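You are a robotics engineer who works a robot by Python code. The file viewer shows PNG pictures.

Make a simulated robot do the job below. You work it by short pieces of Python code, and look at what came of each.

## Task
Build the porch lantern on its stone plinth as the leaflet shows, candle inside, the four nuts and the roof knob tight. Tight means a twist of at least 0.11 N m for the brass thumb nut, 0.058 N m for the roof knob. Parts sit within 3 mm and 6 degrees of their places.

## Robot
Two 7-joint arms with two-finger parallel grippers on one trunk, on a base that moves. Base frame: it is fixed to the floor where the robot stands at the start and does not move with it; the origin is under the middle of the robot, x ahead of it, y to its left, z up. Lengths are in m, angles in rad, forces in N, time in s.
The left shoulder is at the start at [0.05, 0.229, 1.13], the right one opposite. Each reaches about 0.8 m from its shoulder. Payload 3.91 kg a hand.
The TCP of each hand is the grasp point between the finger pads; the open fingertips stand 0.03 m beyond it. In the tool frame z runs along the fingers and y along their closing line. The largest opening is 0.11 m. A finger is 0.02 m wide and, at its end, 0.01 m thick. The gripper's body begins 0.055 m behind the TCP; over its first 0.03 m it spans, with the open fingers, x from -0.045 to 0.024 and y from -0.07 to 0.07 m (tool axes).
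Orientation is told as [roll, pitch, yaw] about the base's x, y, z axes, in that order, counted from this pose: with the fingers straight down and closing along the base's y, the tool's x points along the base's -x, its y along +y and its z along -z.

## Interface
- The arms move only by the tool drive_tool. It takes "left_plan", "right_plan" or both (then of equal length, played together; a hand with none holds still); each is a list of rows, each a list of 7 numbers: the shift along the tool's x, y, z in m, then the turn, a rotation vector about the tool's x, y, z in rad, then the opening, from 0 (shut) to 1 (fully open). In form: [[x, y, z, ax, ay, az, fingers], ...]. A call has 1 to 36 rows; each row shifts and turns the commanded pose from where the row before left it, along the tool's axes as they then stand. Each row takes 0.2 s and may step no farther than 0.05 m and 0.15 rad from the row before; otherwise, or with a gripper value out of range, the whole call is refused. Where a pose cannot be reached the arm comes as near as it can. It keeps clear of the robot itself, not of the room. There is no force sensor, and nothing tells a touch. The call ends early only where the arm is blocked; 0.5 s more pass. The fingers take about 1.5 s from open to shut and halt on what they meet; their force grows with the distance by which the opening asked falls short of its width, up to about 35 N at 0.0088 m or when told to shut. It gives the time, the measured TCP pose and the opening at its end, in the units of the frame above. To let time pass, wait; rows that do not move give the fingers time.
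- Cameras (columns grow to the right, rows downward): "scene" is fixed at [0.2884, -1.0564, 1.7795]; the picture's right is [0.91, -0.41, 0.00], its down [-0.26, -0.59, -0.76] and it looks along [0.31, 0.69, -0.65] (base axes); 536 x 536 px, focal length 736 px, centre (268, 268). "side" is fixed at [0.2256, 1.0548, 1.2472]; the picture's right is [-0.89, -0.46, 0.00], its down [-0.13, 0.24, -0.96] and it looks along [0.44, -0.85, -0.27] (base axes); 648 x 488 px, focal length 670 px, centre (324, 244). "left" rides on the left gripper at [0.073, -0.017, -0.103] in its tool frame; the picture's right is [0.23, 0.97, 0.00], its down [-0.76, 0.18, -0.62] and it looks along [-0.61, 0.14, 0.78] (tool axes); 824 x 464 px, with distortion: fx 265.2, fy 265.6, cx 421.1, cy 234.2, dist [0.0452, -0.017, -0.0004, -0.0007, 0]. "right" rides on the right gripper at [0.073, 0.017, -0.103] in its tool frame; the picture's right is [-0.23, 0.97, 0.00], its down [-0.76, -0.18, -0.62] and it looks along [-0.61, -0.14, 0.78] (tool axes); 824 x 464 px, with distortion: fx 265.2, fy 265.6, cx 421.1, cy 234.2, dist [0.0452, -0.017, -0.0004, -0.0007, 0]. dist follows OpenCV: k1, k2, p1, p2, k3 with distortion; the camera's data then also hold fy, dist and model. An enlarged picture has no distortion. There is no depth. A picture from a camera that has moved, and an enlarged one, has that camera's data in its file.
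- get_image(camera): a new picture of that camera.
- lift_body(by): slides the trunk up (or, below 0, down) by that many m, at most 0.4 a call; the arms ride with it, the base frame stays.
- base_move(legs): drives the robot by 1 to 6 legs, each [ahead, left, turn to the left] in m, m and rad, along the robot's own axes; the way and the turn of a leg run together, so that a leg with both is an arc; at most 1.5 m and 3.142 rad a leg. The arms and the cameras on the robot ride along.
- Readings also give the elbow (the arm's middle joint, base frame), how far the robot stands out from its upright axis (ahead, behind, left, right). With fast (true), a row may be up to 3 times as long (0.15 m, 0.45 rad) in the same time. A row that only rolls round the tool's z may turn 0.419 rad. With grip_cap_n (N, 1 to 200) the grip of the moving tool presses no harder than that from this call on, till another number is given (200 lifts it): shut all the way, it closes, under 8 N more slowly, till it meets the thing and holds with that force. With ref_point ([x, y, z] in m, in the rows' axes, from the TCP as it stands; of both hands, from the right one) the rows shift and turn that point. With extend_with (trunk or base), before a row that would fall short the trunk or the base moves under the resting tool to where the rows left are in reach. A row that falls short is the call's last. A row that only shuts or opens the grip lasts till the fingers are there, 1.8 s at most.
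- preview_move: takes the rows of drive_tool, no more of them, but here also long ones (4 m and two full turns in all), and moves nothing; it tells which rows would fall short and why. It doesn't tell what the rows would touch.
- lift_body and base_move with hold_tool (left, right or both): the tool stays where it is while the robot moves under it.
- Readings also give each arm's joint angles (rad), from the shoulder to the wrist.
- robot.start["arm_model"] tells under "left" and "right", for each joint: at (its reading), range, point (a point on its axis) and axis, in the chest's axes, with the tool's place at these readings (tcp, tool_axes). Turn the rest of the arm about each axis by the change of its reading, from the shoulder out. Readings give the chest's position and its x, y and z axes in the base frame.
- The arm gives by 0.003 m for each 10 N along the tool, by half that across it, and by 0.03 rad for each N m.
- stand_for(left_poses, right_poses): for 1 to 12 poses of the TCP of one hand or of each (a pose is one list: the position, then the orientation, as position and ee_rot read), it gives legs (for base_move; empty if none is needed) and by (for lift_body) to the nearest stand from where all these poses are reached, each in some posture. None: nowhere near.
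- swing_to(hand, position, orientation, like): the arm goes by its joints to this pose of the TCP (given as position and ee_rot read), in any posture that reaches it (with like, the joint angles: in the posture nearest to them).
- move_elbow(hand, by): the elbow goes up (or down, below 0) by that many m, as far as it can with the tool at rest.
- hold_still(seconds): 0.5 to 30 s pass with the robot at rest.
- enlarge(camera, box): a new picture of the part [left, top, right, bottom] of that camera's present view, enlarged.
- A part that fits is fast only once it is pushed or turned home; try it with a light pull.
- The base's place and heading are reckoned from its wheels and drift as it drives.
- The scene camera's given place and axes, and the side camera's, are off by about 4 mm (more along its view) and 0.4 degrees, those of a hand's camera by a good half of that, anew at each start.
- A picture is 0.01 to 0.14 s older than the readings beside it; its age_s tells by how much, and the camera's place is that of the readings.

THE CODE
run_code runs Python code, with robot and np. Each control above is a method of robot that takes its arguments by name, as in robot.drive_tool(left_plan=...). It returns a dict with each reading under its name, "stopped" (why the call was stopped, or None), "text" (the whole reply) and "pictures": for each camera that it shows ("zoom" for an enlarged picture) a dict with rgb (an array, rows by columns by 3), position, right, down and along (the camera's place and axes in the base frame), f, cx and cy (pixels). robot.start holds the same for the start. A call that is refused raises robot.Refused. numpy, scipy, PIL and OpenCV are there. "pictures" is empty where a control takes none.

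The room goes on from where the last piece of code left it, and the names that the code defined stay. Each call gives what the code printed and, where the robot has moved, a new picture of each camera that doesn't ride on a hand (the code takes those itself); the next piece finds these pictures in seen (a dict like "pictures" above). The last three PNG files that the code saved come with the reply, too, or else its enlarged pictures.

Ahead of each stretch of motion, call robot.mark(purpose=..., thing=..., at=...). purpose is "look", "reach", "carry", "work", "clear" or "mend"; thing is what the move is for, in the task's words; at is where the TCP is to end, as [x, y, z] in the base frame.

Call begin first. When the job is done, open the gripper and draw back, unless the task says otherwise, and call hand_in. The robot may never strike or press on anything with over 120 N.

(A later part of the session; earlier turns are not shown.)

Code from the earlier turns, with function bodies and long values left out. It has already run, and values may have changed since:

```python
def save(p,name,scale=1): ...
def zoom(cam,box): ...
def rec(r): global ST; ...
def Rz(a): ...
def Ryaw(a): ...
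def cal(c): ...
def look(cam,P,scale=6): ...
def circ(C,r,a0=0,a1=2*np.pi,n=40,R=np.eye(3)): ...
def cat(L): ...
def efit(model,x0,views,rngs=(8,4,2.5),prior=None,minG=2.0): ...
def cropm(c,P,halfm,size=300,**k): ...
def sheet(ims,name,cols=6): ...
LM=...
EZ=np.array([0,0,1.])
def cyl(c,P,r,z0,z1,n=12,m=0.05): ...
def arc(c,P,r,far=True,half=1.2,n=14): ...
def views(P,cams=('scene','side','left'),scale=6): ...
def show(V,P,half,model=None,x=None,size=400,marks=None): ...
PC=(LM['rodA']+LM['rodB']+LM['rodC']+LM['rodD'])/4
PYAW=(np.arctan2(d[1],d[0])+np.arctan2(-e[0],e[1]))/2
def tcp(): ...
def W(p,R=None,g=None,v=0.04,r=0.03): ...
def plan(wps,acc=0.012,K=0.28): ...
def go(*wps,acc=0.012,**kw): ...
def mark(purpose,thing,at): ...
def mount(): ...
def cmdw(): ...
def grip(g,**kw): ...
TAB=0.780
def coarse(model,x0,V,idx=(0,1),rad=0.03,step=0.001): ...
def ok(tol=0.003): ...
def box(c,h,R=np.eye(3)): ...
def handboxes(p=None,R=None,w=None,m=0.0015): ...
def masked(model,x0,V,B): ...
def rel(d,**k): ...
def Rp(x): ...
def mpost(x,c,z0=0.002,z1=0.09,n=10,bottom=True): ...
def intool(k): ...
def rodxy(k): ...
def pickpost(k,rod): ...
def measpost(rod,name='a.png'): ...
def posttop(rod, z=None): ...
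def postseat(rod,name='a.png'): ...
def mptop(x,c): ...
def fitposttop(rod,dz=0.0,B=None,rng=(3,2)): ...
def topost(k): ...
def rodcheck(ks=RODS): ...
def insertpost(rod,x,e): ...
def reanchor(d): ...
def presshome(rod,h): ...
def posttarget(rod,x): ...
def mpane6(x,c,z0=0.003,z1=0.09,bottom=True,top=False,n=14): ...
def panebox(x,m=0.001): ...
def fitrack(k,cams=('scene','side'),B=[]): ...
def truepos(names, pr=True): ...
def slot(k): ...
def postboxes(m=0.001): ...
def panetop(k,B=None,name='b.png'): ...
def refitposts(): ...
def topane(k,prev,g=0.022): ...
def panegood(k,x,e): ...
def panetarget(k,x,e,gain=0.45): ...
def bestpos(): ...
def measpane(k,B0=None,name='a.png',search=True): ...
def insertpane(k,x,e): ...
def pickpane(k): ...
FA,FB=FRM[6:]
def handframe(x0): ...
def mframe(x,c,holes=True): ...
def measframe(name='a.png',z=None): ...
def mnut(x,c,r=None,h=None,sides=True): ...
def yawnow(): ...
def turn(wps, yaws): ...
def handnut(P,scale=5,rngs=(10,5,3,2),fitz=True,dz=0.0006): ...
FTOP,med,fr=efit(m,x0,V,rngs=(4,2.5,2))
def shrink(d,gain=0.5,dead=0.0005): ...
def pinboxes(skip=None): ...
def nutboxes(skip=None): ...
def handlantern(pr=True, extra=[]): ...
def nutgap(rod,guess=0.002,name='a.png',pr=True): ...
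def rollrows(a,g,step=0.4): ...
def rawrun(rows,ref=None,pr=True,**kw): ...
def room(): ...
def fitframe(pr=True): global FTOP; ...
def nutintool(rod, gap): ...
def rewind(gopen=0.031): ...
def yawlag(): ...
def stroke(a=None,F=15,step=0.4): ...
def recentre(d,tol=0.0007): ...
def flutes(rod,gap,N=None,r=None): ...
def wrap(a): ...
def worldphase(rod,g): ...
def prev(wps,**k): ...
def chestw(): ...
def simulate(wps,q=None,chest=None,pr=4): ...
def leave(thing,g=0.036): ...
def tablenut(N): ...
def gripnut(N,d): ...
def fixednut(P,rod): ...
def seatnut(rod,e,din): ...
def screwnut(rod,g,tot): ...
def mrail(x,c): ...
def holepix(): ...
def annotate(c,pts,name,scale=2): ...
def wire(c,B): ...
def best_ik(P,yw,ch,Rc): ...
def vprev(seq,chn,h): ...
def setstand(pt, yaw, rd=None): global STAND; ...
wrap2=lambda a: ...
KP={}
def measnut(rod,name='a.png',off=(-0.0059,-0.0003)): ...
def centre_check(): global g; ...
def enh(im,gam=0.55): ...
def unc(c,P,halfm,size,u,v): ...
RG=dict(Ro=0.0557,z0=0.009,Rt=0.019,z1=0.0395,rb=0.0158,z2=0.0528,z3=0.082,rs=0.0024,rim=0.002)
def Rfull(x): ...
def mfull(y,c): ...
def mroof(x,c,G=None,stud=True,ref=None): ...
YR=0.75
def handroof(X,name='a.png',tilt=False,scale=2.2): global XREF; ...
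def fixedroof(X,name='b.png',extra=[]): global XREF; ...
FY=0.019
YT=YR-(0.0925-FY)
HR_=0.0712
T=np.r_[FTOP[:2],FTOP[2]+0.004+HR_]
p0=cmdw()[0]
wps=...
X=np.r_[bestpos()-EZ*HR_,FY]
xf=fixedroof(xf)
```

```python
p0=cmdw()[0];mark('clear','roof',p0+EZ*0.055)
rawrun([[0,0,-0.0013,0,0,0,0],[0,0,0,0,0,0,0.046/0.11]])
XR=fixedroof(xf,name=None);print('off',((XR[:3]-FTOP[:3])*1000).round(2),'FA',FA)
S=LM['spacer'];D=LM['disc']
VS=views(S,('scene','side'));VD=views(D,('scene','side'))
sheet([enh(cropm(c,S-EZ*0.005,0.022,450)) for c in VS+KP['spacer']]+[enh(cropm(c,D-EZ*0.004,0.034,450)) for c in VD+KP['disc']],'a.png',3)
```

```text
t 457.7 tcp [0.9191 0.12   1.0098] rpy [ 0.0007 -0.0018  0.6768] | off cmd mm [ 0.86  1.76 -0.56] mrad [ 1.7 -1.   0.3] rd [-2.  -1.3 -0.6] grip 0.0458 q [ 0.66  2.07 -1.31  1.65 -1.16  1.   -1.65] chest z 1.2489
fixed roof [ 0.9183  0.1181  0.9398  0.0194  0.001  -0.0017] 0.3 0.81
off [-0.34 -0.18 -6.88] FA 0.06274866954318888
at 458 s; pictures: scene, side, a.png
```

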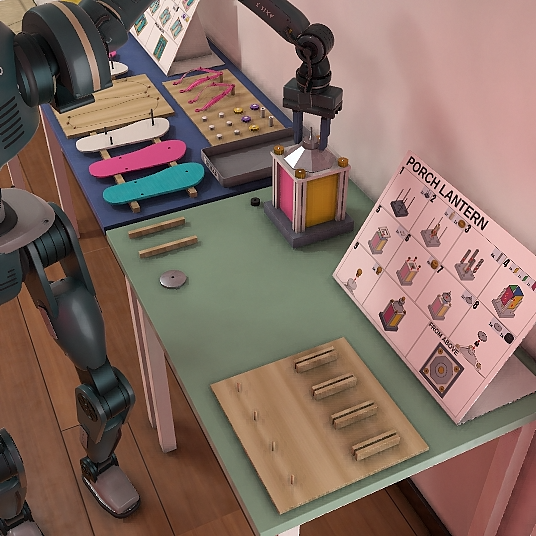

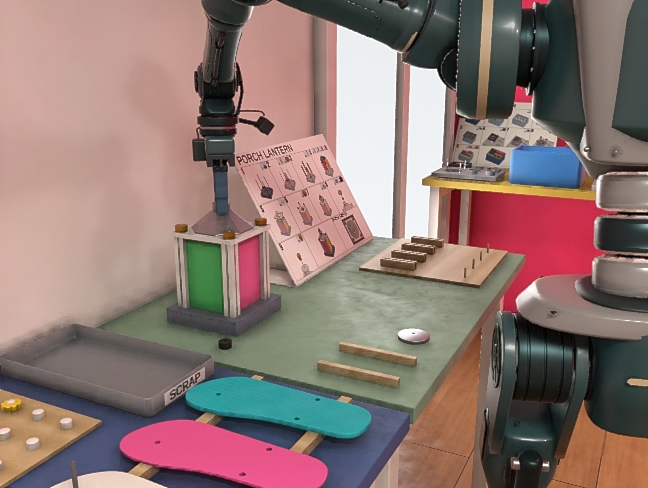

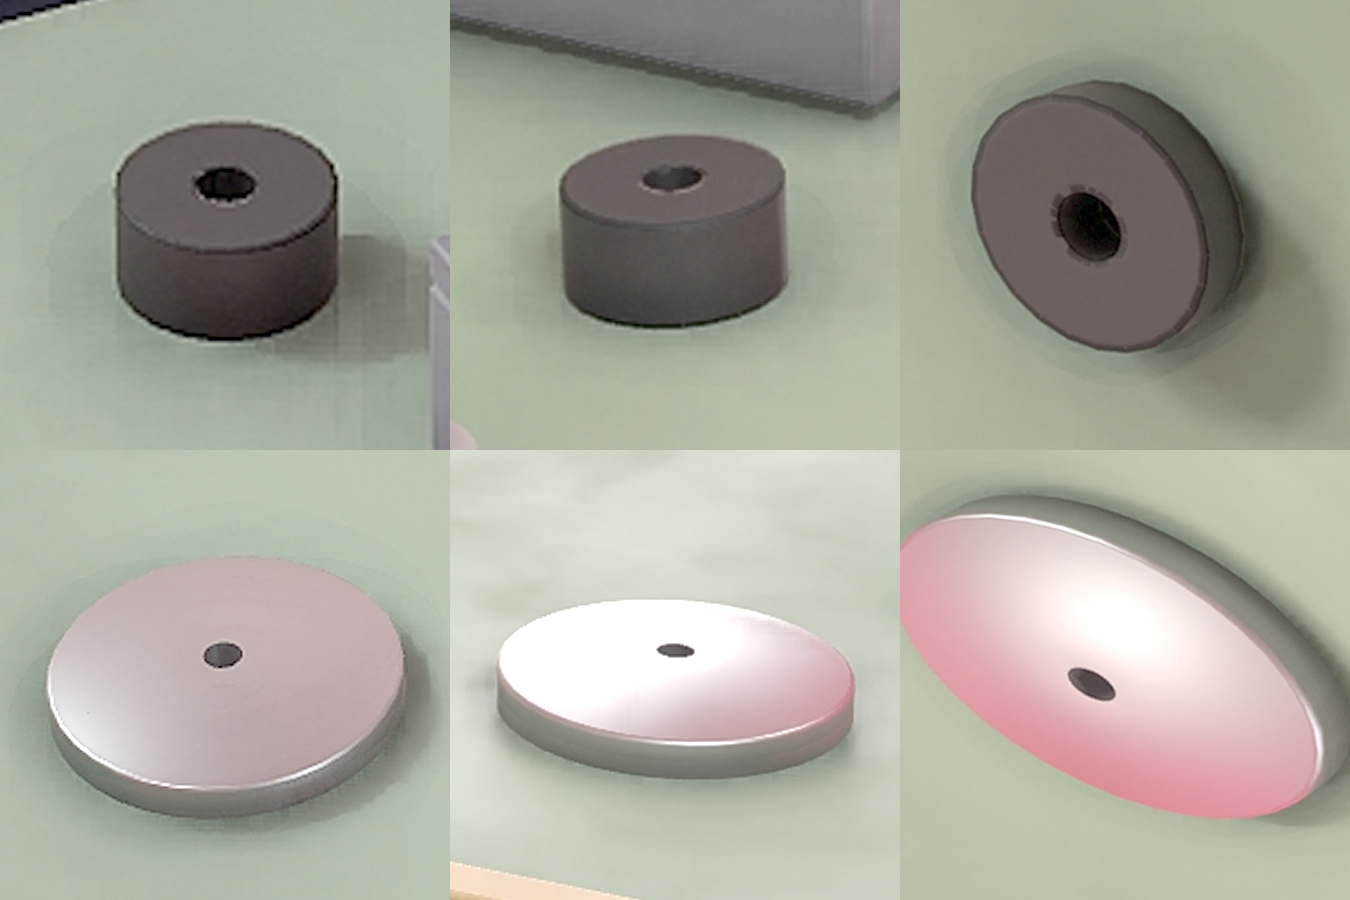

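```python
def mcylp(x,c,r,h,dome=0,rh=0.0029):
    # x: centre of the underside
    P=np.array(x[:3]);L=[circ(P+EZ*(h+dome),rh,n=16),circ(P+EZ*h,r,n=44),cyl(c,P,r,0.001,h-0.001,5),arc(c,P,r,False,1.2,20)]
    return cat(L)
y,med,fr=efit(lambda y,c:mcylp([y[0],y[1],y[2]],c,y[3],y[4]),np.r_[S[:2],TAB,0.011,0.011],VS,rngs=(5,3,2));print('spacer',y.round(5),med,fr);SP=y
y,med,fr=efit(lambda y,c:mcylp([y[0],y[1],y[2]],c,y[3],y[4],y[5]),np.r_[D[:2],TAB,0.027,0.0055,0.0035],VD,rngs=(5,3,2));print('disc',y.round(5),med,fr);DP=y
sheet([cropm(c,S-EZ*0.005,0.022,330,pts=mcylp(SP,c,*SP[3:])[0]) for c in VS]+[cropm(c,D-EZ*0.004,0.034,330,pts=mcylp(DP,c,*DP[3:])[0]) for c in VD],'a.png')
save(zoom('scene',[440,310,520,390]),'b.png',1.5);save(zoom('scene',[340,260,430,350]),'c.png',1.5)
```

```text
spacer [0.8391 0.2307 0.78   0.0108 0.0111] 0.20280710874348767 0.9720670391061452
disc [0.5776 0.0532 0.7798 0.0267 0.006  0.0032] 0.24118917838641946 0.8659217877094972
at 458 s; pictures: a.png, b.png, c.png
```

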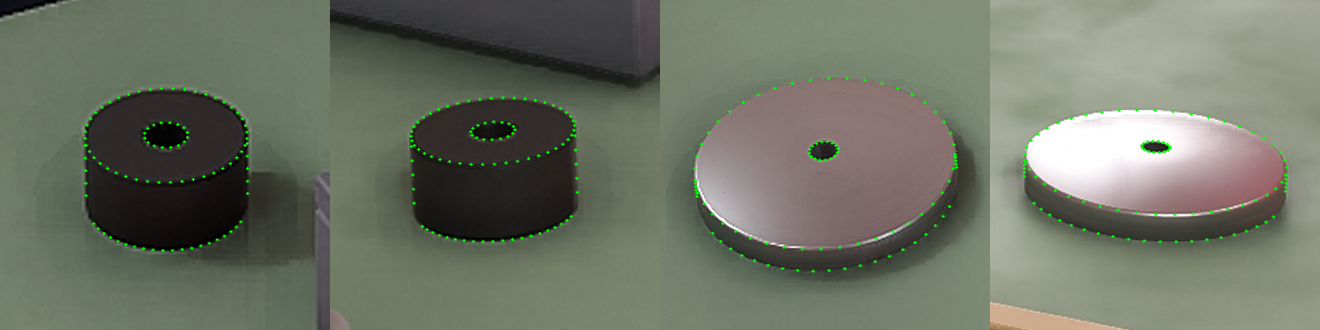

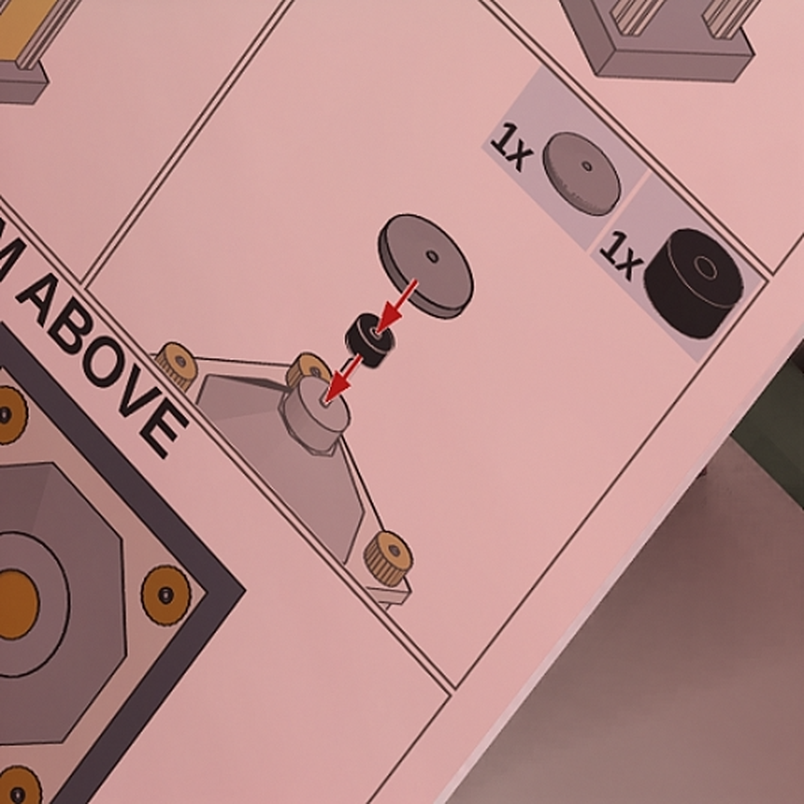

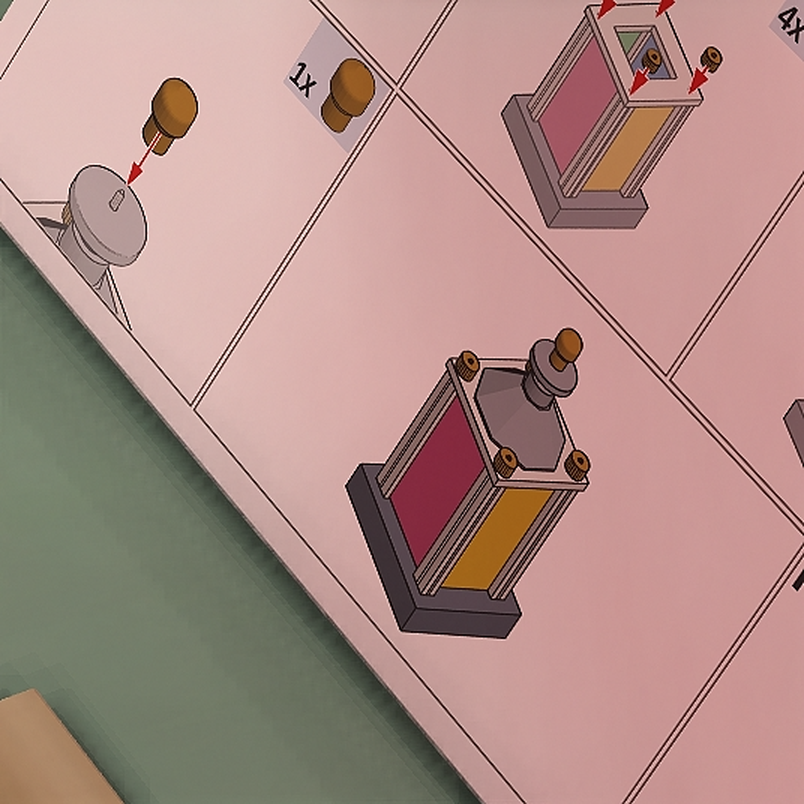

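```python
mp,mR=mount()
def fullhand(p,R,w=0.021,m=0):
    B=[]
    for sg in(-1,1):
        B.append(box(p+R@[0,sg*(w+0.005),0.019],[0.0105,0.005,0.011],R));B.append(box(p+R@[0,sg*(w+0.007),-0.024],[0.0115,0.007,0.032],R))
    B.append(box(p+R@[0,0,-0.078],[0.023,0.056,0.023],R));B.append(box(p+R@[-0.034,0,-0.08],[0.012,0.016,0.02],R))
    for a in(0,np.pi/8,np.pi/4,3*np.pi/8): B.append(box(p+R@[0,0,-0.13],[0.026,0.026,0.03],R@Rz(a)))
    cc=mp-mR[:,2]*0.0145;B.append(box(p+R@cc,[0.0145]*3,R@mR))
    a=np.array([0.03,-0.007,-0.127]);u=(cc-a)/np.linalg.norm(cc-a);v=np.cross(u,EZ);v/=np.linalg.norm(v)
    B.append(box(p+R@((a+cc)/2),[np.linalg.norm(cc-a)/2,0.007,0.006],R@np.stack([u,v,np.cross(u,v)],1)))
    return B
p,R=bestpos(),cmdw()[1];Pm=p+EZ*0.1;V=views(Pm,('scene','side'),3.5)
sheet([cropm(c,Pm,0.12,680,pts=wire(c,fullhand(p,R)[-2:]+fullhand(p,R)[4:7])) for c in V],'a.png')
def sdbox(P,b):
    q=abs((P-b[0])@b[2])-b[1];return np.linalg.norm(np.maximum(q,0),axis=1)+np.minimum(q.max(1),0)
def surf(B,n=9):
    o=[]
    for ctr,h,Rb in B:
        g=np.stack(np.meshgrid(*[np.linspace(-1,1,max(3,int(2*k/0.004)+1)) for k in h]),-1).reshape(-1,3);g=g[abs(g).max(1)>0.999];o.append(ctr+(g*h)@Rb.T)
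    return np.vstack(o)
def obst():
    Q=Rz(PYAW)
    return dict(lantern=box([*FTOP[:2],0.884],[FA,FA,0.075],Q),plinth=box([*PC[:2],0.7945],[0.077,0.077,0.0145],Q),wall=box(np.array([1.0915,0.165,1.0])+Q@[0.1,0,0],[0.1,1.5,1],Q),
      top=box([*FTOP[:2],0.99],[0.028,0.028,0.032],Q),tray=box([0.93,0.42,0.79],[0.17,0.115,0.025],Q))
def clearance(p,R,w=0.021,O=None):
    R=Ryaw(R) if np.isscalar(R) else R;P=surf(fullhand(np.array(p),R,w));O=obst() if O is None else O
    return {k:round(float(sdbox(P,b).min()*1000),1) for k,b in O.items()}
for yw in(-0.6,-0.45,-0.3,1.05,1.15,1.25,1.35):
  for off in(0,0.004):
    sg=1 if yw<0.5 else -1;tx=-np.array([np.cos(yw),np.sin(yw),0]);P=np.r_[SP[:2],0.812]+tx*off*sg
    print(yw,off,clearance(P,yw),clearance(P+EZ*0.04,yw)['lantern'])
```

```text
-0.6 0 {'lantern': 11.4, 'plinth': 10.9, 'wall': 200.0, 'top': 62.4, 'tray': 37.4} 11.4
-0.6 0.004 {'lantern': 13.7, 'plinth': 14.9, 'wall': 203.3, 'top': 66.0, 'tray': 35.1} 13.7
-0.45 0 {'lantern': 13.3, 'plinth': 6.6, 'wall': 202.9, 'top': 63.3, 'tray': 36.2} 13.3
-0.45 0.004 {'lantern': 17.2, 'plinth': 10.4, 'wall': 206.5, 'top': 66.5, 'tray': 34.4} 17.2
-0.3 0 {'lantern': 7.0, 'plinth': 1.1, 'wall': 202.5, 'top': 62.4, 'tray': 35.8} 7.0
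-0.3 0.004 {'lantern': 11.0, 'plinth': 5.1, 'wall': 206.3, 'top': 65.5, 'tray': 34.6} 11.0
1.05 0 {'lantern': 2.6, 'plinth': 9.4, 'wall': 191.3, 'top': 60.0, 'tray': 44.8} 2.6
1.05 0.004 {'lantern': 6.1, 'plinth': 12.8, 'wall': 189.3, 'top': 60.7, 'tray': 41.4} 6.1
1.15 0 {'lantern': 6.5, 'plinth': 11.9, 'wall': 190.7, 'top': 54.2, 'tray': 47.4} 6.5
1.15 0.004 {'lantern': 10.1, 'plinth': 15.5, 'wall': 189.0, 'top': 52.8, 'tray': 43.7} 10.1
1.25 0 {'lantern': 7.9, 'plinth': 14.7, 'wall': 190.7, 'top': 46.0, 'tray': 50.2} 8.6
1.25 0.004 {'lantern': 6.6, 'plinth': 18.5, 'wall': 189.4, 'top': 45.1, 'tray': 46.4} 7.3
1.35 0 {'lantern': 1.4, 'plinth': 17.7, 'wall': 191.3, 'top': 38.0, 'tray': 53.2} 1.4
1.35 0.004 {'lantern': 0.4, 'plinth': 21.6, 'wall': 190.4, 'top': 37.6, 'tray': 49.3} 0.5
at 458 s; pictures: a.png
```

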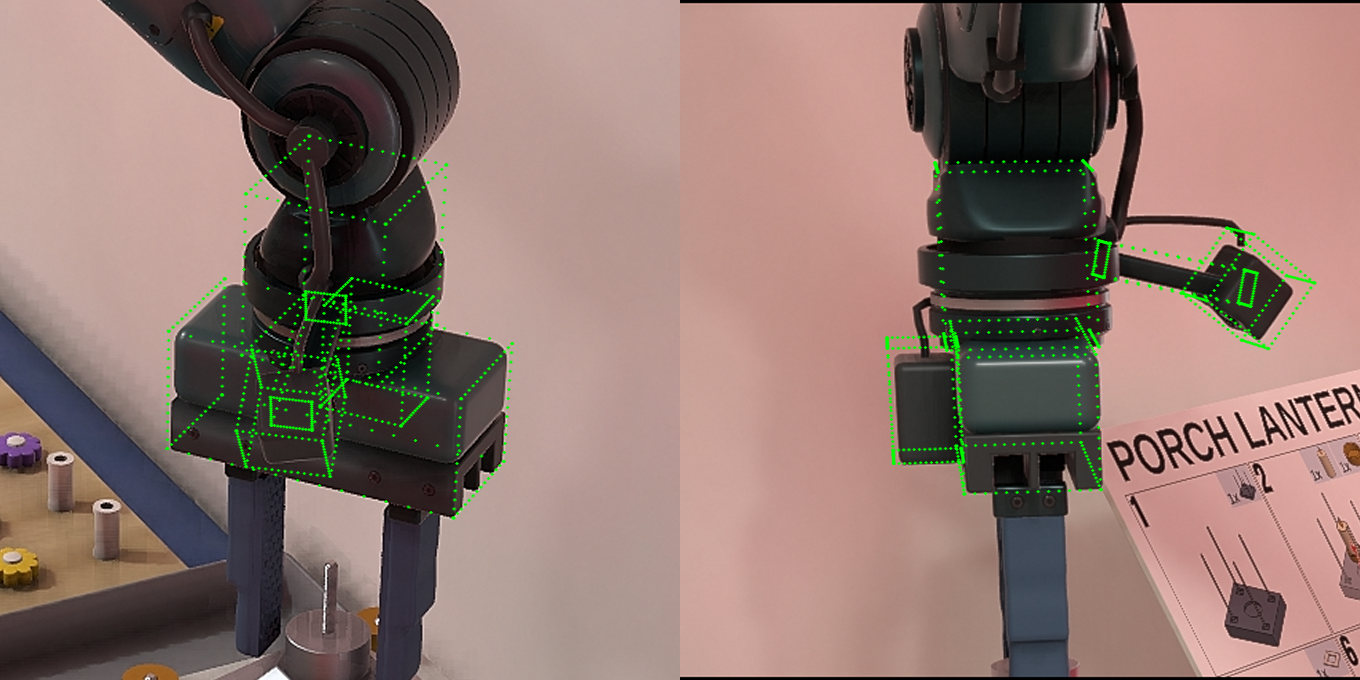

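```python
YS=1.18;tx=-np.array([np.cos(YS),np.sin(YS),0]);GS=np.r_[SP[:2],TAB+0.0015+0.03]-tx*0.004;p0=cmdw()[0]
wps=[W(p0+EZ*0.052,v=0.025,r=0.015),W([0.85,0.21,1.055],1.05,0.042,r=0.04),W([0.825,0.25,0.98],YS,r=0.04),W(GS+[-0.006,0.006,0.06],r=0.02),W(GS+EZ*0.012,v=0.015)]
print(prev(wps));print(min([min(clearance(p,R).values()) for p,R,g in plan(wps)[4:]]),[clearance(p,R)['lantern'] for p,R,g in plan(wps)])
def handpart(X,dims,name='a.png',scale=4.5,half=0.028,zs=1e-6,rad=0.004):
    d0=tcp()[0]-bestpos();X0=np.array(X[:3],float)+d0;c=cal(look('left',X0+EZ*dims[1],scale))
    m=masked(lambda x,c:mcylp(x,c,*dims),X0,[c],handboxes(m=0.0012));x0=coarse(m,X0,[c],rad=rad,step=0.0004)
    x,med,fr=efit(m,x0,[c],rngs=(5,4,3),prior=[1,1,zs]);p,R=tcp();d=x-p
    print('part from tool',(d*1000).round(2),'in tool',(R.T@d*1000).round(2),round(med,2),round(fr,2))
    im=cropm(c,x+EZ*dims[1],half,450,pts=m(x,c)[0],label='left')
    if name: sheet([im],name)
    return d,fr,im
mark('reach','black spacer',GS);go(*wps);d,fr,_=handpart(SP,SP[3:])
```

```text
(16, 'every row is in reach')
6.8 [27.0, 43.9, 68.3, 71.7, 69.8, 68.0, 59.1, 41.7, 39.5, 43.2, 24.6, 18.4, 15.8, 13.3, 11.6, 10.9]
t 461.3 tcp [0.8394 0.2363 0.8247] rpy [-0.0028 -0.0011  1.1771] | off cmd mm [-1.23  1.88  1.2 ] mrad [-0.1 -3.  -2.9] rd [ 0.5 -2.5  0.1] grip 0.0425 q [ 0.86  1.89 -2.14  1.66 -1.19  0.33 -1.24] chest z 1.2494
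part from tool [ -0.65  -2.15 -44.14] in tool [ 2.28 -0.1  44.14] 0.64 0.7
at 461 s; pictures: scene, side, a.png
```

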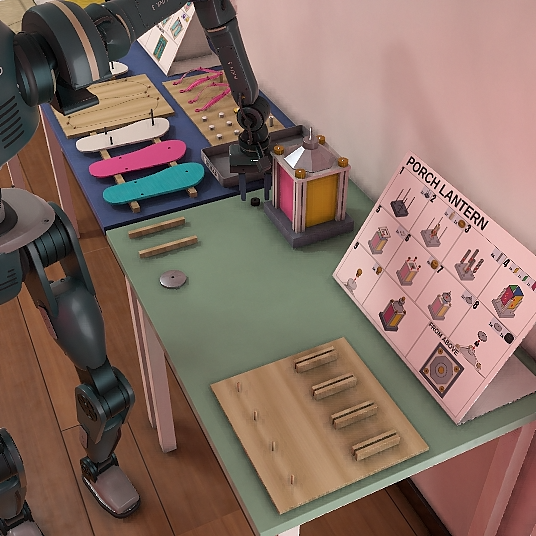

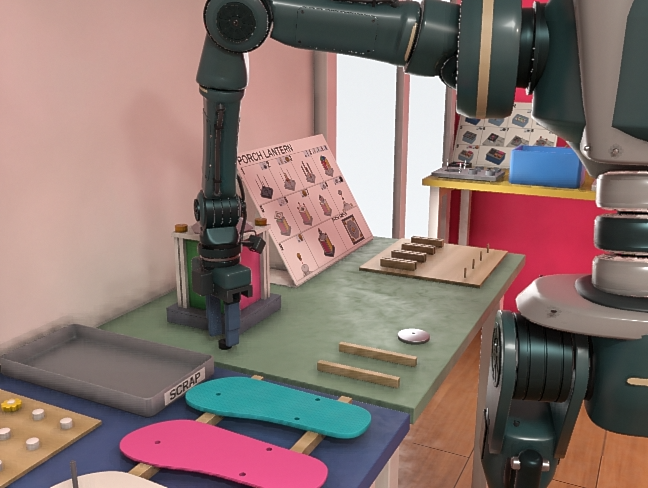

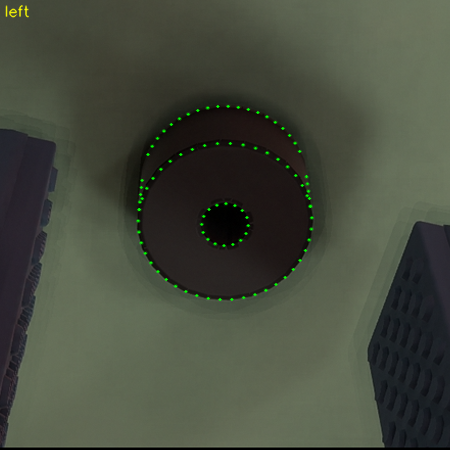

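```python
go(rel([0,0.0006,d[2]+0.0317],v=0.008),acc=0.008);ok(0.006);d,fr,_=handpart(SP,SP[3:]);R=tcp()[1];assert abs((R.T@d)[1])<0.002
grip(0.0,grip_cap_n=15);assert 0.019<ST['left_grip_width']<0.024
d,fr,_=handpart(SP,SP[3:]);DIN=tcp()[1].T@d;print(DIN)
```

```text
t 462.5 tcp [0.8395 0.2364 0.812 ] rpy [-0.0001 -0.0019  1.1751] | off cmd mm [-1.1   1.33  0.94] mrad [ 1.7 -0.8 -4.9] rd [-0.2 -1.  -0.4] grip 0.0425 q [ 0.88  1.85 -2.19  1.62 -1.15  0.3  -1.27] chest z 1.2494
part from tool [ -1.19  -3.52 -31.45] in tool [ 3.76 -0.25 31.44] 0.51 0.71
t 464.1 tcp [0.8395 0.2365 0.8121] rpy [-0.0002 -0.0019  1.175 ] | off cmd mm [-1.18  1.43  1.05] mrad [ 1.7 -0.9 -5. ] rd [-0.2 -1.  -0.4] grip 0.0212 q [ 0.88  1.85 -2.19  1.62 -1.15  0.3  -1.27] chest z 1.2494
part from tool [ -1.33  -3.77 -31.5 ] in tool [ 4.06 -0.22 31.49] 0.52 0.65
[ 0.0041 -0.0002  0.0315]
at 464 s; pictures: scene, side, a.png
```

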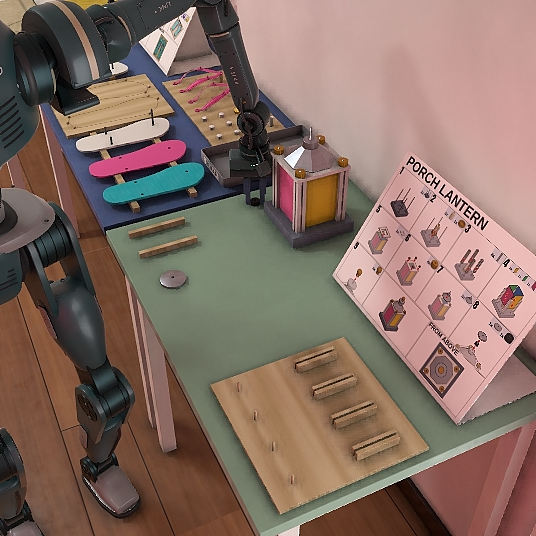

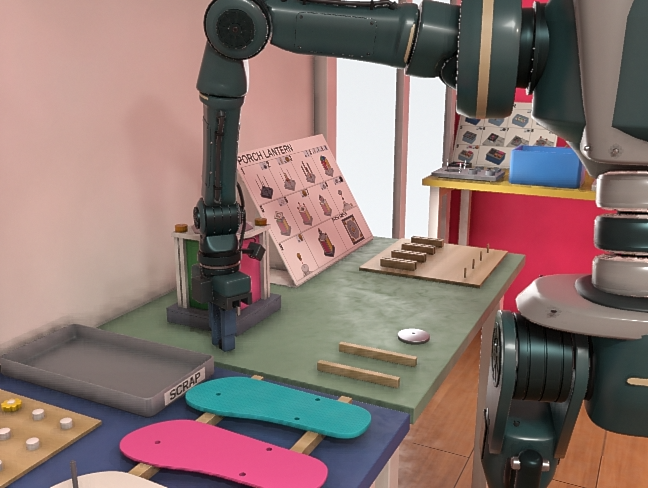

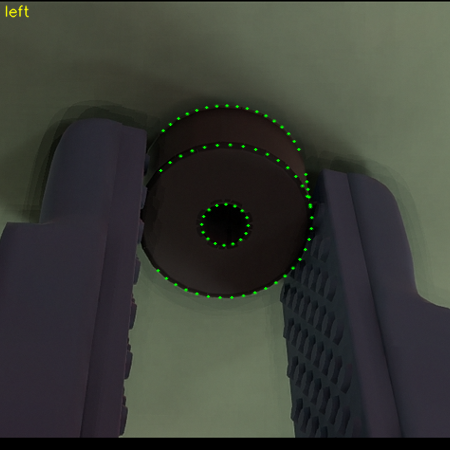

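```python
XR=fixedroof(XR,name=None)
def studtip(): return XR[:3]+Rfull(XR)@[0,0,RG['z3']]
def findstud(name=None):
    P=studtip();V=views(P-EZ*0.008,('scene','side'))
    m=masked(lambda x,c:cat([cyl(c,x[:3],RG['rs'],-STL,-0.0015,16),arc(c,x[:3],0.0015,True,1.2,6)]),P,V,handboxes(*cmdw(),m=0.002))
    x,med,fr=efit(m,P,V,rngs=(3,2),prior=[.001,.001,.0003]);print('stud',x.round(5),((x-P)*1000).round(2),round(med,2),round(fr,2))
    if name: sheet(show(V,P-EZ*0.008,0.02,m,x,450),name)
    return x
STL=0.025;TIP=findstud('c.png')
yw=1.78;T=TIP+EZ*0.004-Ryaw(yw)@DIN;p0=cmdw()[0]
wps=[W(p0+[-0.003,0.004,0.03],v=0.02,r=0.015),W([0.825,0.25,0.95],r=0.04),W([0.845,0.21,1.07],1.3,r=0.04),W(T+EZ*0.02,yw,r=0.012),W(T,v=0.008)]
print(prev(wps),[min(clearance(p,R,0.011)[k] for k in('lantern','top')) for p,R,g in plan(wps)])
def measpart(dims,tip,name='a.png',half=0.025,scale=4.5):
    p,R=tcp();X=bestpos()+R@DIN;d,fr,im=handpart(X,dims,None,scale,half+0.003,rad=0.002);X=bestpos()+d
    V=views(X+EZ*0.003,('scene','side'));m=masked(lambda x,c:mcylp(x,c,*dims),X,V,handboxes(*cmdw(),m=0.0015));best=None
    for dz in(-0.001,0,0.001):
        x0=coarse(m,X+EZ*dz,V,rad=0.002,step=0.0005);x,med,fr=efit(m,x0,V,rngs=(3,2));s=fr-0.2*med
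        if best is None or s>best[0]: best=(s,x,fr)
    _,x,fr=best;print('bottom-tip by readings',((X-tip)*1000).round(2),'by fixed',((x-tip)*1000).round(2),round(fr,2))
    sheet(show(V,X+EZ*0.002,half,m,x,450,marks=circ(tip,0.0015,n=10)[0])+[im],name);return x-tip,fr
mark('carry','black spacer',T-EZ*0.033);go(*wps);e,fr=measpart(SP[3:],TIP)
```

```text
fixed roof [ 0.9182  0.1179  0.9399  0.0188  0.0012 -0.0037] 0.48 0.77
stud [0.9179 0.1172 1.0222] [-0.06 -0.6   0.39] 0.2 0.8
(16, 'every row is in reach') [11.4, 13.0, 18.0, 21.7, 38.3, 43.3, 38.7, 56.3, 49.7, 32.7, 23.3, 23.5, 24.9, 20.0, 10.6, 5.7]
t 467.8 tcp [0.9137 0.1236 1.06  ] rpy [-0.0022  0.003   1.7761] | off cmd mm [-3.09  2.42  2.34] mrad [-2.5 -2.8 -3.9] rd [ 1.9 -2.6 -0.9] grip 0.0213 q [ 0.45  2.2  -1.18  1.67 -0.96  0.98 -0.65] chest z 1.2495
part from tool [  1.14  -3.98 -31.48] in tool [ 4.03 -0.24 31.49] 0.29 0.81
bottom-tip by readings [-0.99  0.5   4.96] by fixed [-1.3   0.6   4.15] 0.93
at 468 s; pictures: scene, side, c.png, a.png
```

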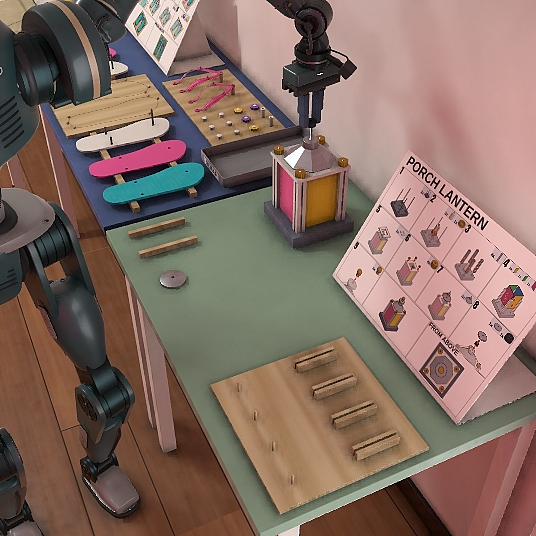

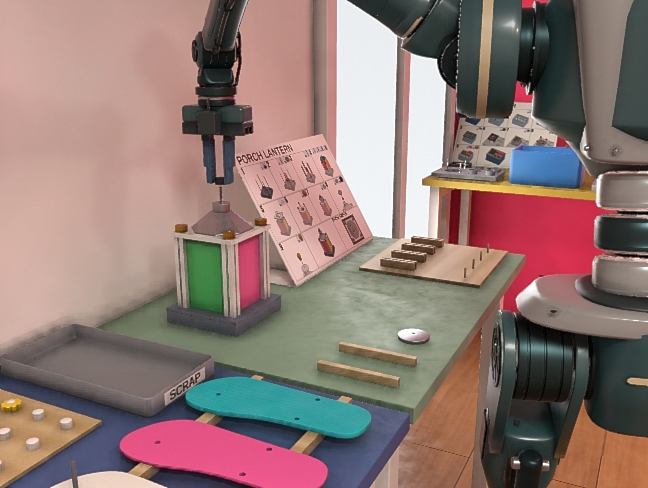

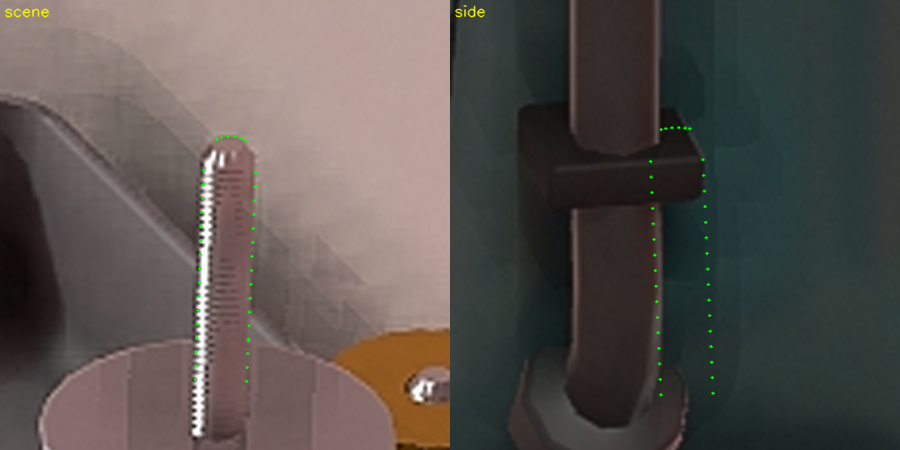

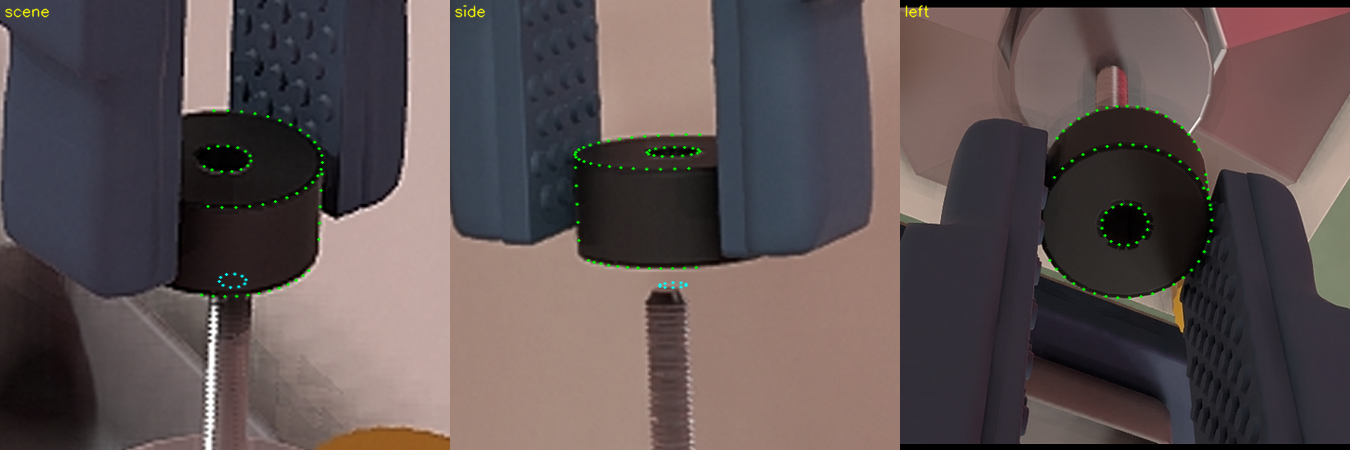

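```python
XR=fixedroof(XR,name=None,extra=[box(bestpos()+tcp()[1]@DIN+EZ*0.0055,[.012,.012,.007])])
P=studtip();V=views(P-EZ*0.008,('scene','side'));B=handboxes(*cmdw(),m=0.002)+[box(bestpos()+tcp()[1]@DIN+EZ*0.0055,[.011,.011,.0065])]
m=masked(lambda x,c:cat([cyl(c,x[:3],x[3],-STL,-0.0015,24),arc(c,x[:3],0.0015,True,1.2,6)]),np.r_[P,RG['rs']],V,B)
x,med,fr=efit(m,np.r_[P,RG['rs']],V,rngs=(3,2),prior=[.001,.001,.0005,0.0005]);print(x.round(5),P.round(5),med,fr);TIP=x[:3]
sheet(show(V,P-EZ*0.008,0.02,m,x,450),'c.png');e,fr=measpart(SP[3:],TIP)
```

```text
fixed roof [ 0.9183  0.1181  0.9398  0.0201  0.0006 -0.0013] 0.28 0.79
[0.9183 0.1182 1.0213 0.0021] [0.9182 0.118  1.0218] 0.33388346270849323 0.9230769230769231
part from tool [  1.14  -3.98 -31.48] in tool [ 4.03 -0.24 31.49] 0.27 0.78
bottom-tip by readings [-1.46 -0.52  5.83] by fixed [-1.77 -0.42  5.03] 0.93
at 468 s; pictures: c.png, a.png
```

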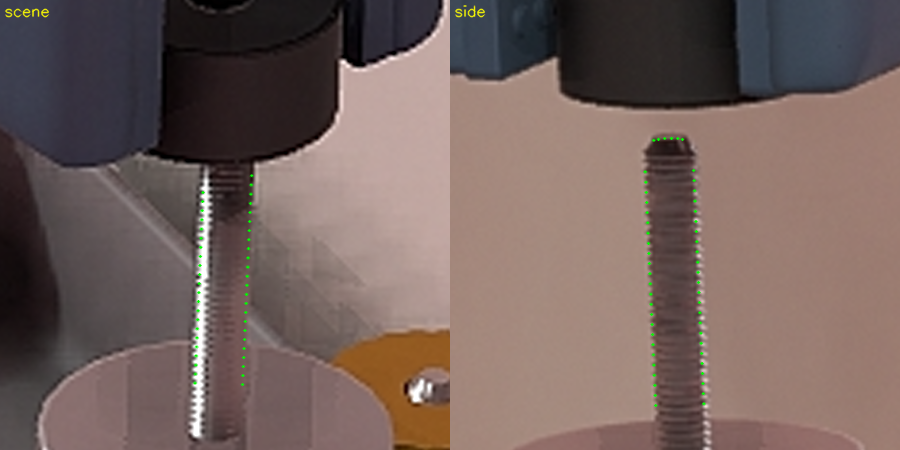

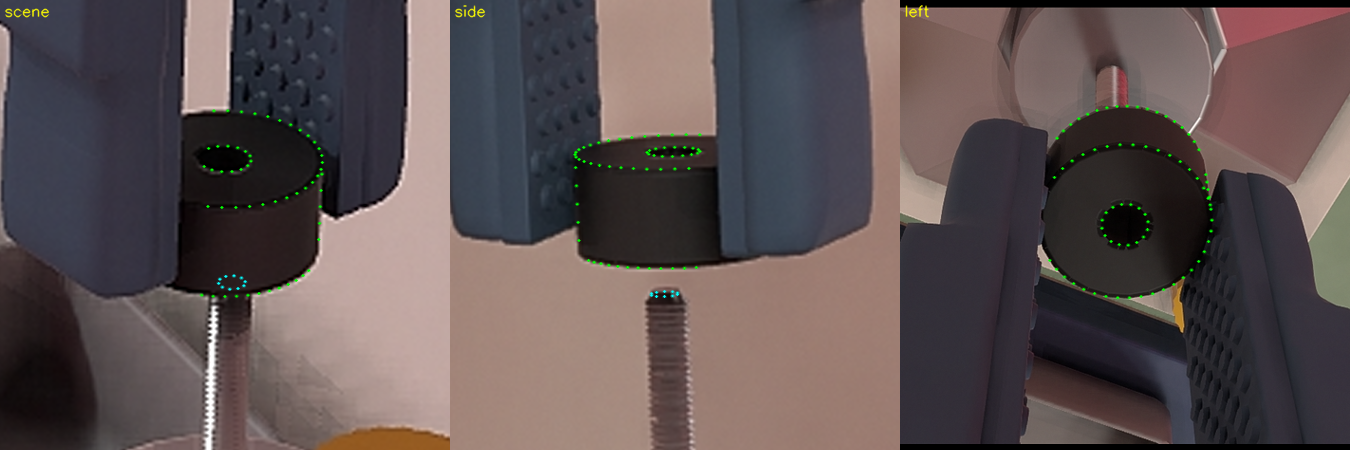

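```python
TIP=np.array([0.91825,0.1181,1.0218]);e=e+np.array([0,0.0001,-0.0005])
for it in range(2):
    if np.linalg.norm(e[:2])<0.0009: break
    go(rel(np.r_[-shrink(e[:2]),-max(e[2]-0.0018,0)],v=0.003),acc=0.003);e,fr=measpart(SP[3:],TIP)
assert np.linalg.norm(e[:2])<0.0011
go(rel(np.r_[-shrink(e[:2]),-e[2]-0.004],v=0.003),acc=0.003);e,fr=measpart(SP[3:],TIP,'b.png');print('by cmd',(cmdw()[0]+cmdw()[1]@DIN-TIP)*1000)
```

```text
t 468.6 tcp [0.9163 0.1233 1.0553] rpy [-0.0015  0.003   1.7751] | off cmd mm [-1.78  1.89  0.38] mrad [-2.6 -2.1 -4.9] rd [ 0.3 -0.1 -0.3] grip 0.0213 q [ 0.44  2.2  -1.18  1.67 -0.96  0.98 -0.65] chest z 1.2495
part from tool [  1.14  -3.98 -31.48] in tool [ 4.03 -0.26 31.49] 0.32 0.81
bottom-tip by readings [0.17 0.24 1.78] by fixed [-1.08 -1.26  1.92] 0.94
t 469.2 tcp [0.9167 0.1249 1.0544] rpy [-0.0006  0.0024  1.7758] | off cmd mm [-2.12  2.6  -0.45] mrad [-2.3 -1.1 -4.2] rd [ 0.5 -2.2  0.9] grip 0.0213 q [ 0.45  2.19 -1.18  1.66 -0.96  0.98 -0.66] chest z 1.2495
part from tool [  1.1   -3.97 -31.48] in tool [ 4.03 -0.25 31.49] 0.31 0.81
bottom-tip by readings [0.78 0.95 1.56] by fixed [0.46 0.02 1.09] 0.95
t 470.1 tcp [0.9171 0.1238 1.0514] rpy [-0.0022 -0.0006  1.7782] | off cmd mm [-1.51  1.55  1.63] mrad [ 1.  -2.1 -1.8] rd [ 1.8 -2.  -2.2] grip 0.0213 q [ 0.44  2.18 -1.18  1.66 -0.96  0.96 -0.65] chest z 1.2495
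part from tool [  1.14  -3.89 -31.49] in tool [ 4.06 -0.24 31.49] 0.41 0.82
bottom-tip by readings [ 1.21  0.54 -3.3 ] by fixed [ 0.43 -0.37 -3.69] 0.95
by cmd [ 1.4339  0.2359 -3.5487]
at 470 s; pictures: scene, side, a.png, b.png
```

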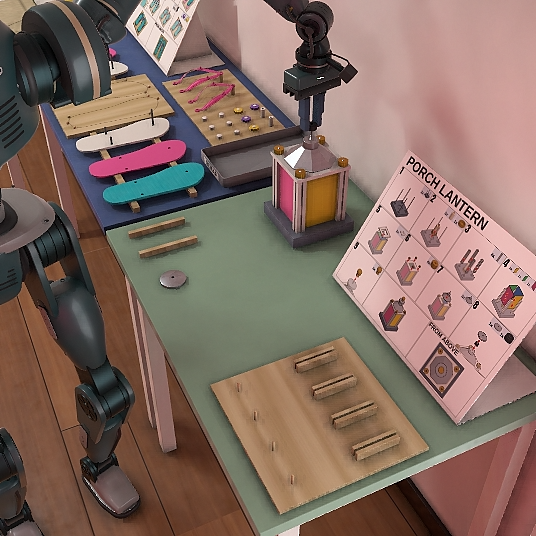

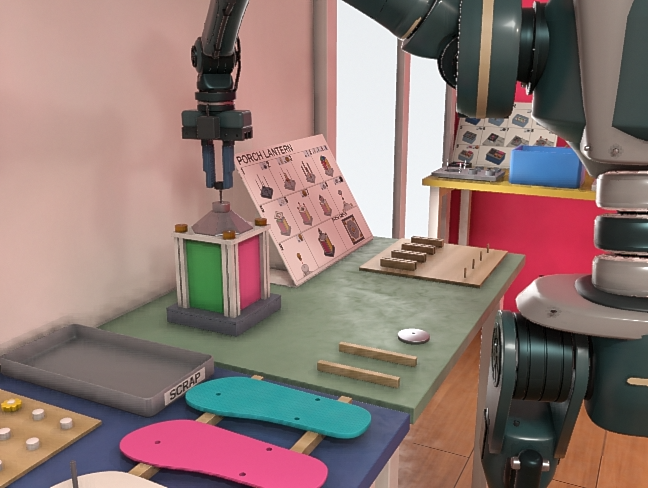

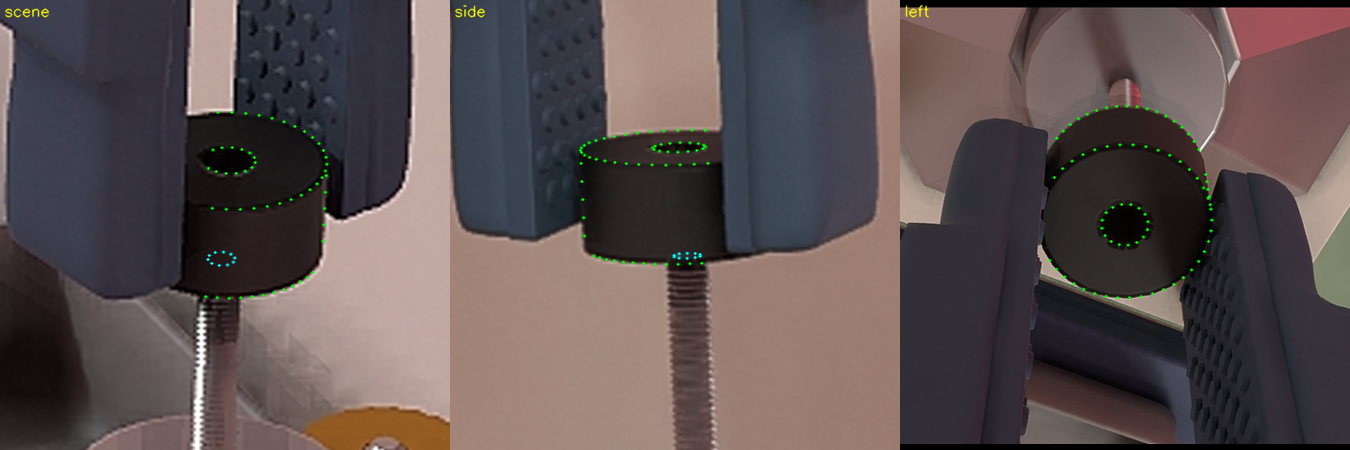

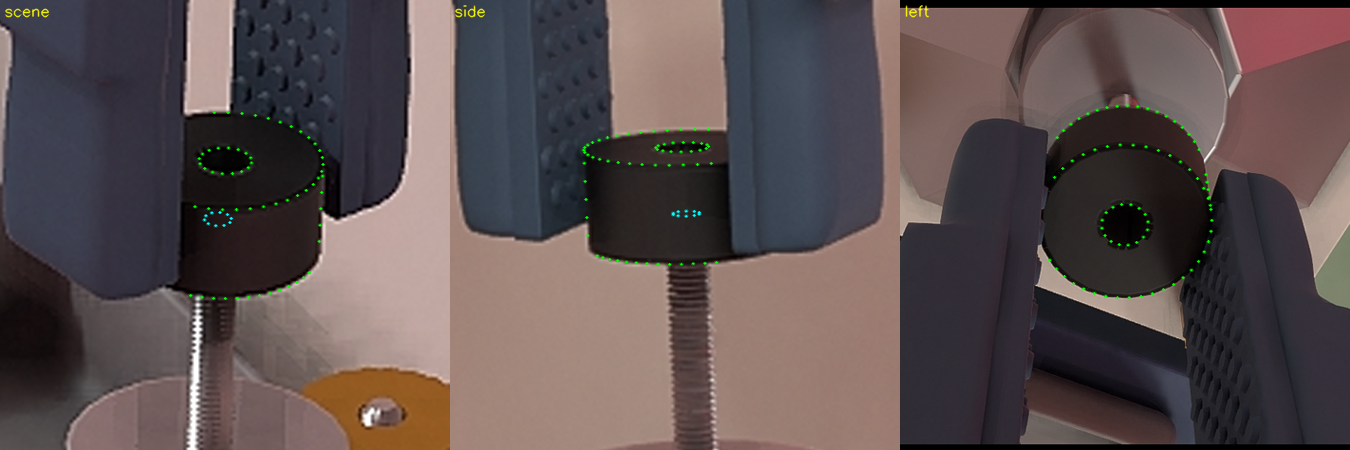

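```python
SEAT=-(RG['z3']-RG['z2'])
go(rel([-0.0003,0.0002,SEAT-e[2]-0.0005],v=0.005),acc=0.003);e,fr=measpart(SP[3:],TIP,'b.png');print('by cmd',(cmdw()[0]+cmdw()[1]@DIN-TIP)*1000,SEAT)
```

```text
t 471.7 tcp [0.9181 0.1245 1.0261] rpy [-0.0032  0.0031  1.7759] | off cmd mm [-0.23  2.04  2.18] mrad [-2.4 -3.8 -4.1] rd [ 0.2 -1.4 -2.3] grip 0.0213 q [ 0.43  2.14 -1.22  1.66 -0.98  0.91 -0.65] chest z 1.2496
part from tool [  1.2   -4.02 -31.48] in tool [ 4.08 -0.25 31.49] 0.44 0.73
bottom-tip by readings [  1.21   1.02 -28.85] by fixed [  0.85  -0.04 -28.8 ] 0.85
by cmd [  1.1339   0.4359 -29.3854] -0.02902817836434833
at 472 s; pictures: scene, side, b.png
```

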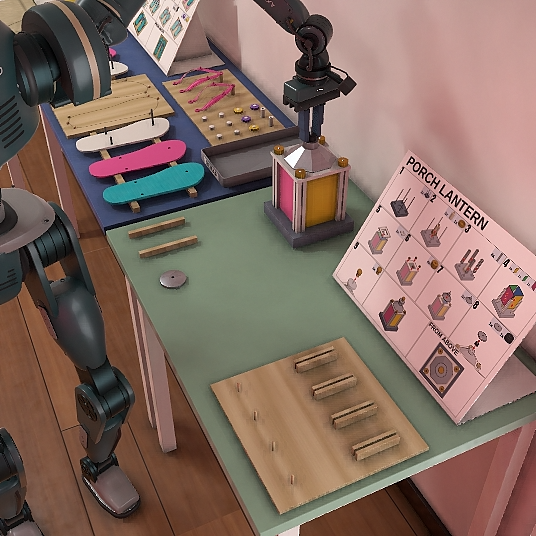

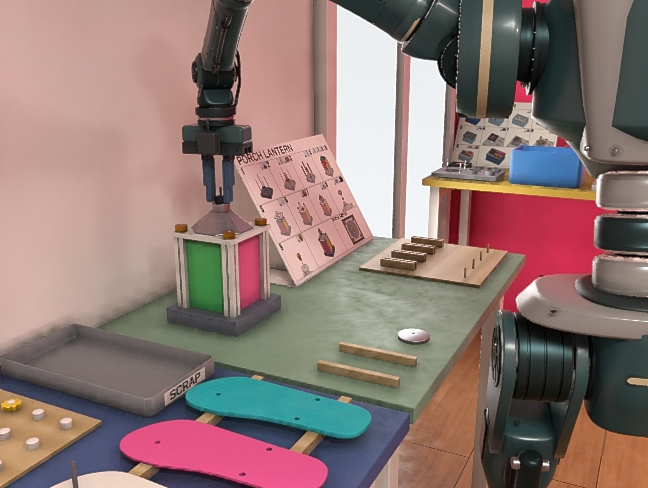

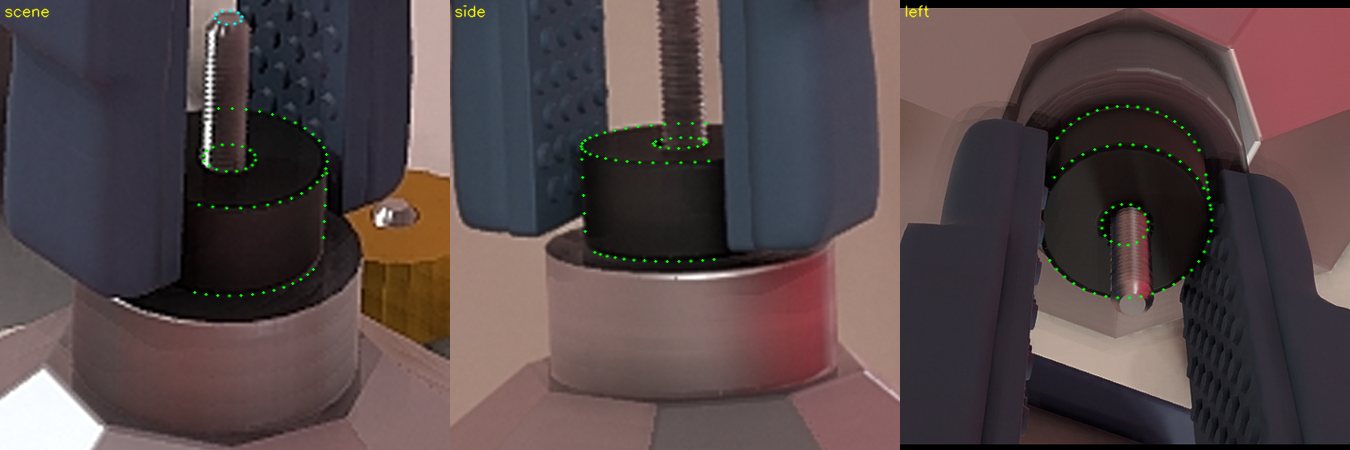

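```python
leave('black spacer',0.036)
YD=1.7;GD=np.r_[DP[:2],TAB+0.0013+0.03];p0=cmdw()[0]
wps=[W(p0+EZ*0.042,v=0.025,r=0.015),W([0.82,0.095,1.06],YD,0.06,r=0.04),W([0.69,0.065,0.94],g=0.074,r=0.05),W(GD+[0.018,0.002,0.04],r=0.02),W(GD+EZ*0.013,v=0.015)]
print(prev(wps));q=simulate(wps,pr=2);print(prev(wps+[W(GD,v=0.01)]))
```

```text
t 472.3 tcp [0.9178 0.1248 1.0232] rpy [-0.001   0.001   1.7765] | off cmd mm [-0.54  2.39 -0.73] mrad [-0.8 -1.1 -3.5] rd [-0.3 -2.4  0. ] grip 0.0362 q [ 0.43  2.14 -1.22  1.66 -0.98  0.91 -0.65] chest z 1.2495
(16, 'every row is in reach')
0 [0.918 0.122 1.03 ] [ 0.43  2.15 -1.21  1.66 -0.98  0.92 -0.64] 0.0 0.0 elbow [0.72 0.27 1.39]
2 [0.905 0.119 1.065] [ 0.45  2.24 -1.16  1.72 -0.96  0.98 -0.63] 0.0 0.0 elbow [0.71 0.28 1.41]
4 [0.834 0.099 1.058] [ 0.42  2.34 -1.14  2.02 -1.03  0.85 -0.48] 0.0 0.0 elbow [0.69 0.28 1.44]
6 [0.772 0.084 1.016] [ 0.29  2.32 -1.12  2.24 -1.23  0.64 -0.19] 0.1 0.0 elbow [0.7  0.25 1.44]
8 [0.716 0.071 0.964] [ 0.18  2.16 -1.08  2.37 -1.71  0.58  0.34] 0.1 0.0 elbow [0.73 0.23 1.41]
10 [0.66  0.062 0.912] [ 0.19  1.88 -1.14  2.44 -2.17  0.76  0.78] 0.1 0.0 elbow [0.77 0.23 1.33]
12 [0.606 0.056 0.861] [ 0.15  1.58 -1.19  2.42 -2.47  0.96  1.01] 0.0 0.0 elbow [0.78 0.22 1.24]
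14 [0.581 0.054 0.829] [ 0.12  1.42 -1.22  2.37 -2.58  1.04  1.06] 0.0 0.0 elbow [0.77 0.21 1.19]
15 [0.578 0.053 0.824] [ 0.12  1.4  -1.22  2.35 -2.6   1.04  1.07] 0.0 0.0 elbow [0.77 0.21 1.18]
(17, 'every row is in reach')
at 472 s; pictures: scene, side
```

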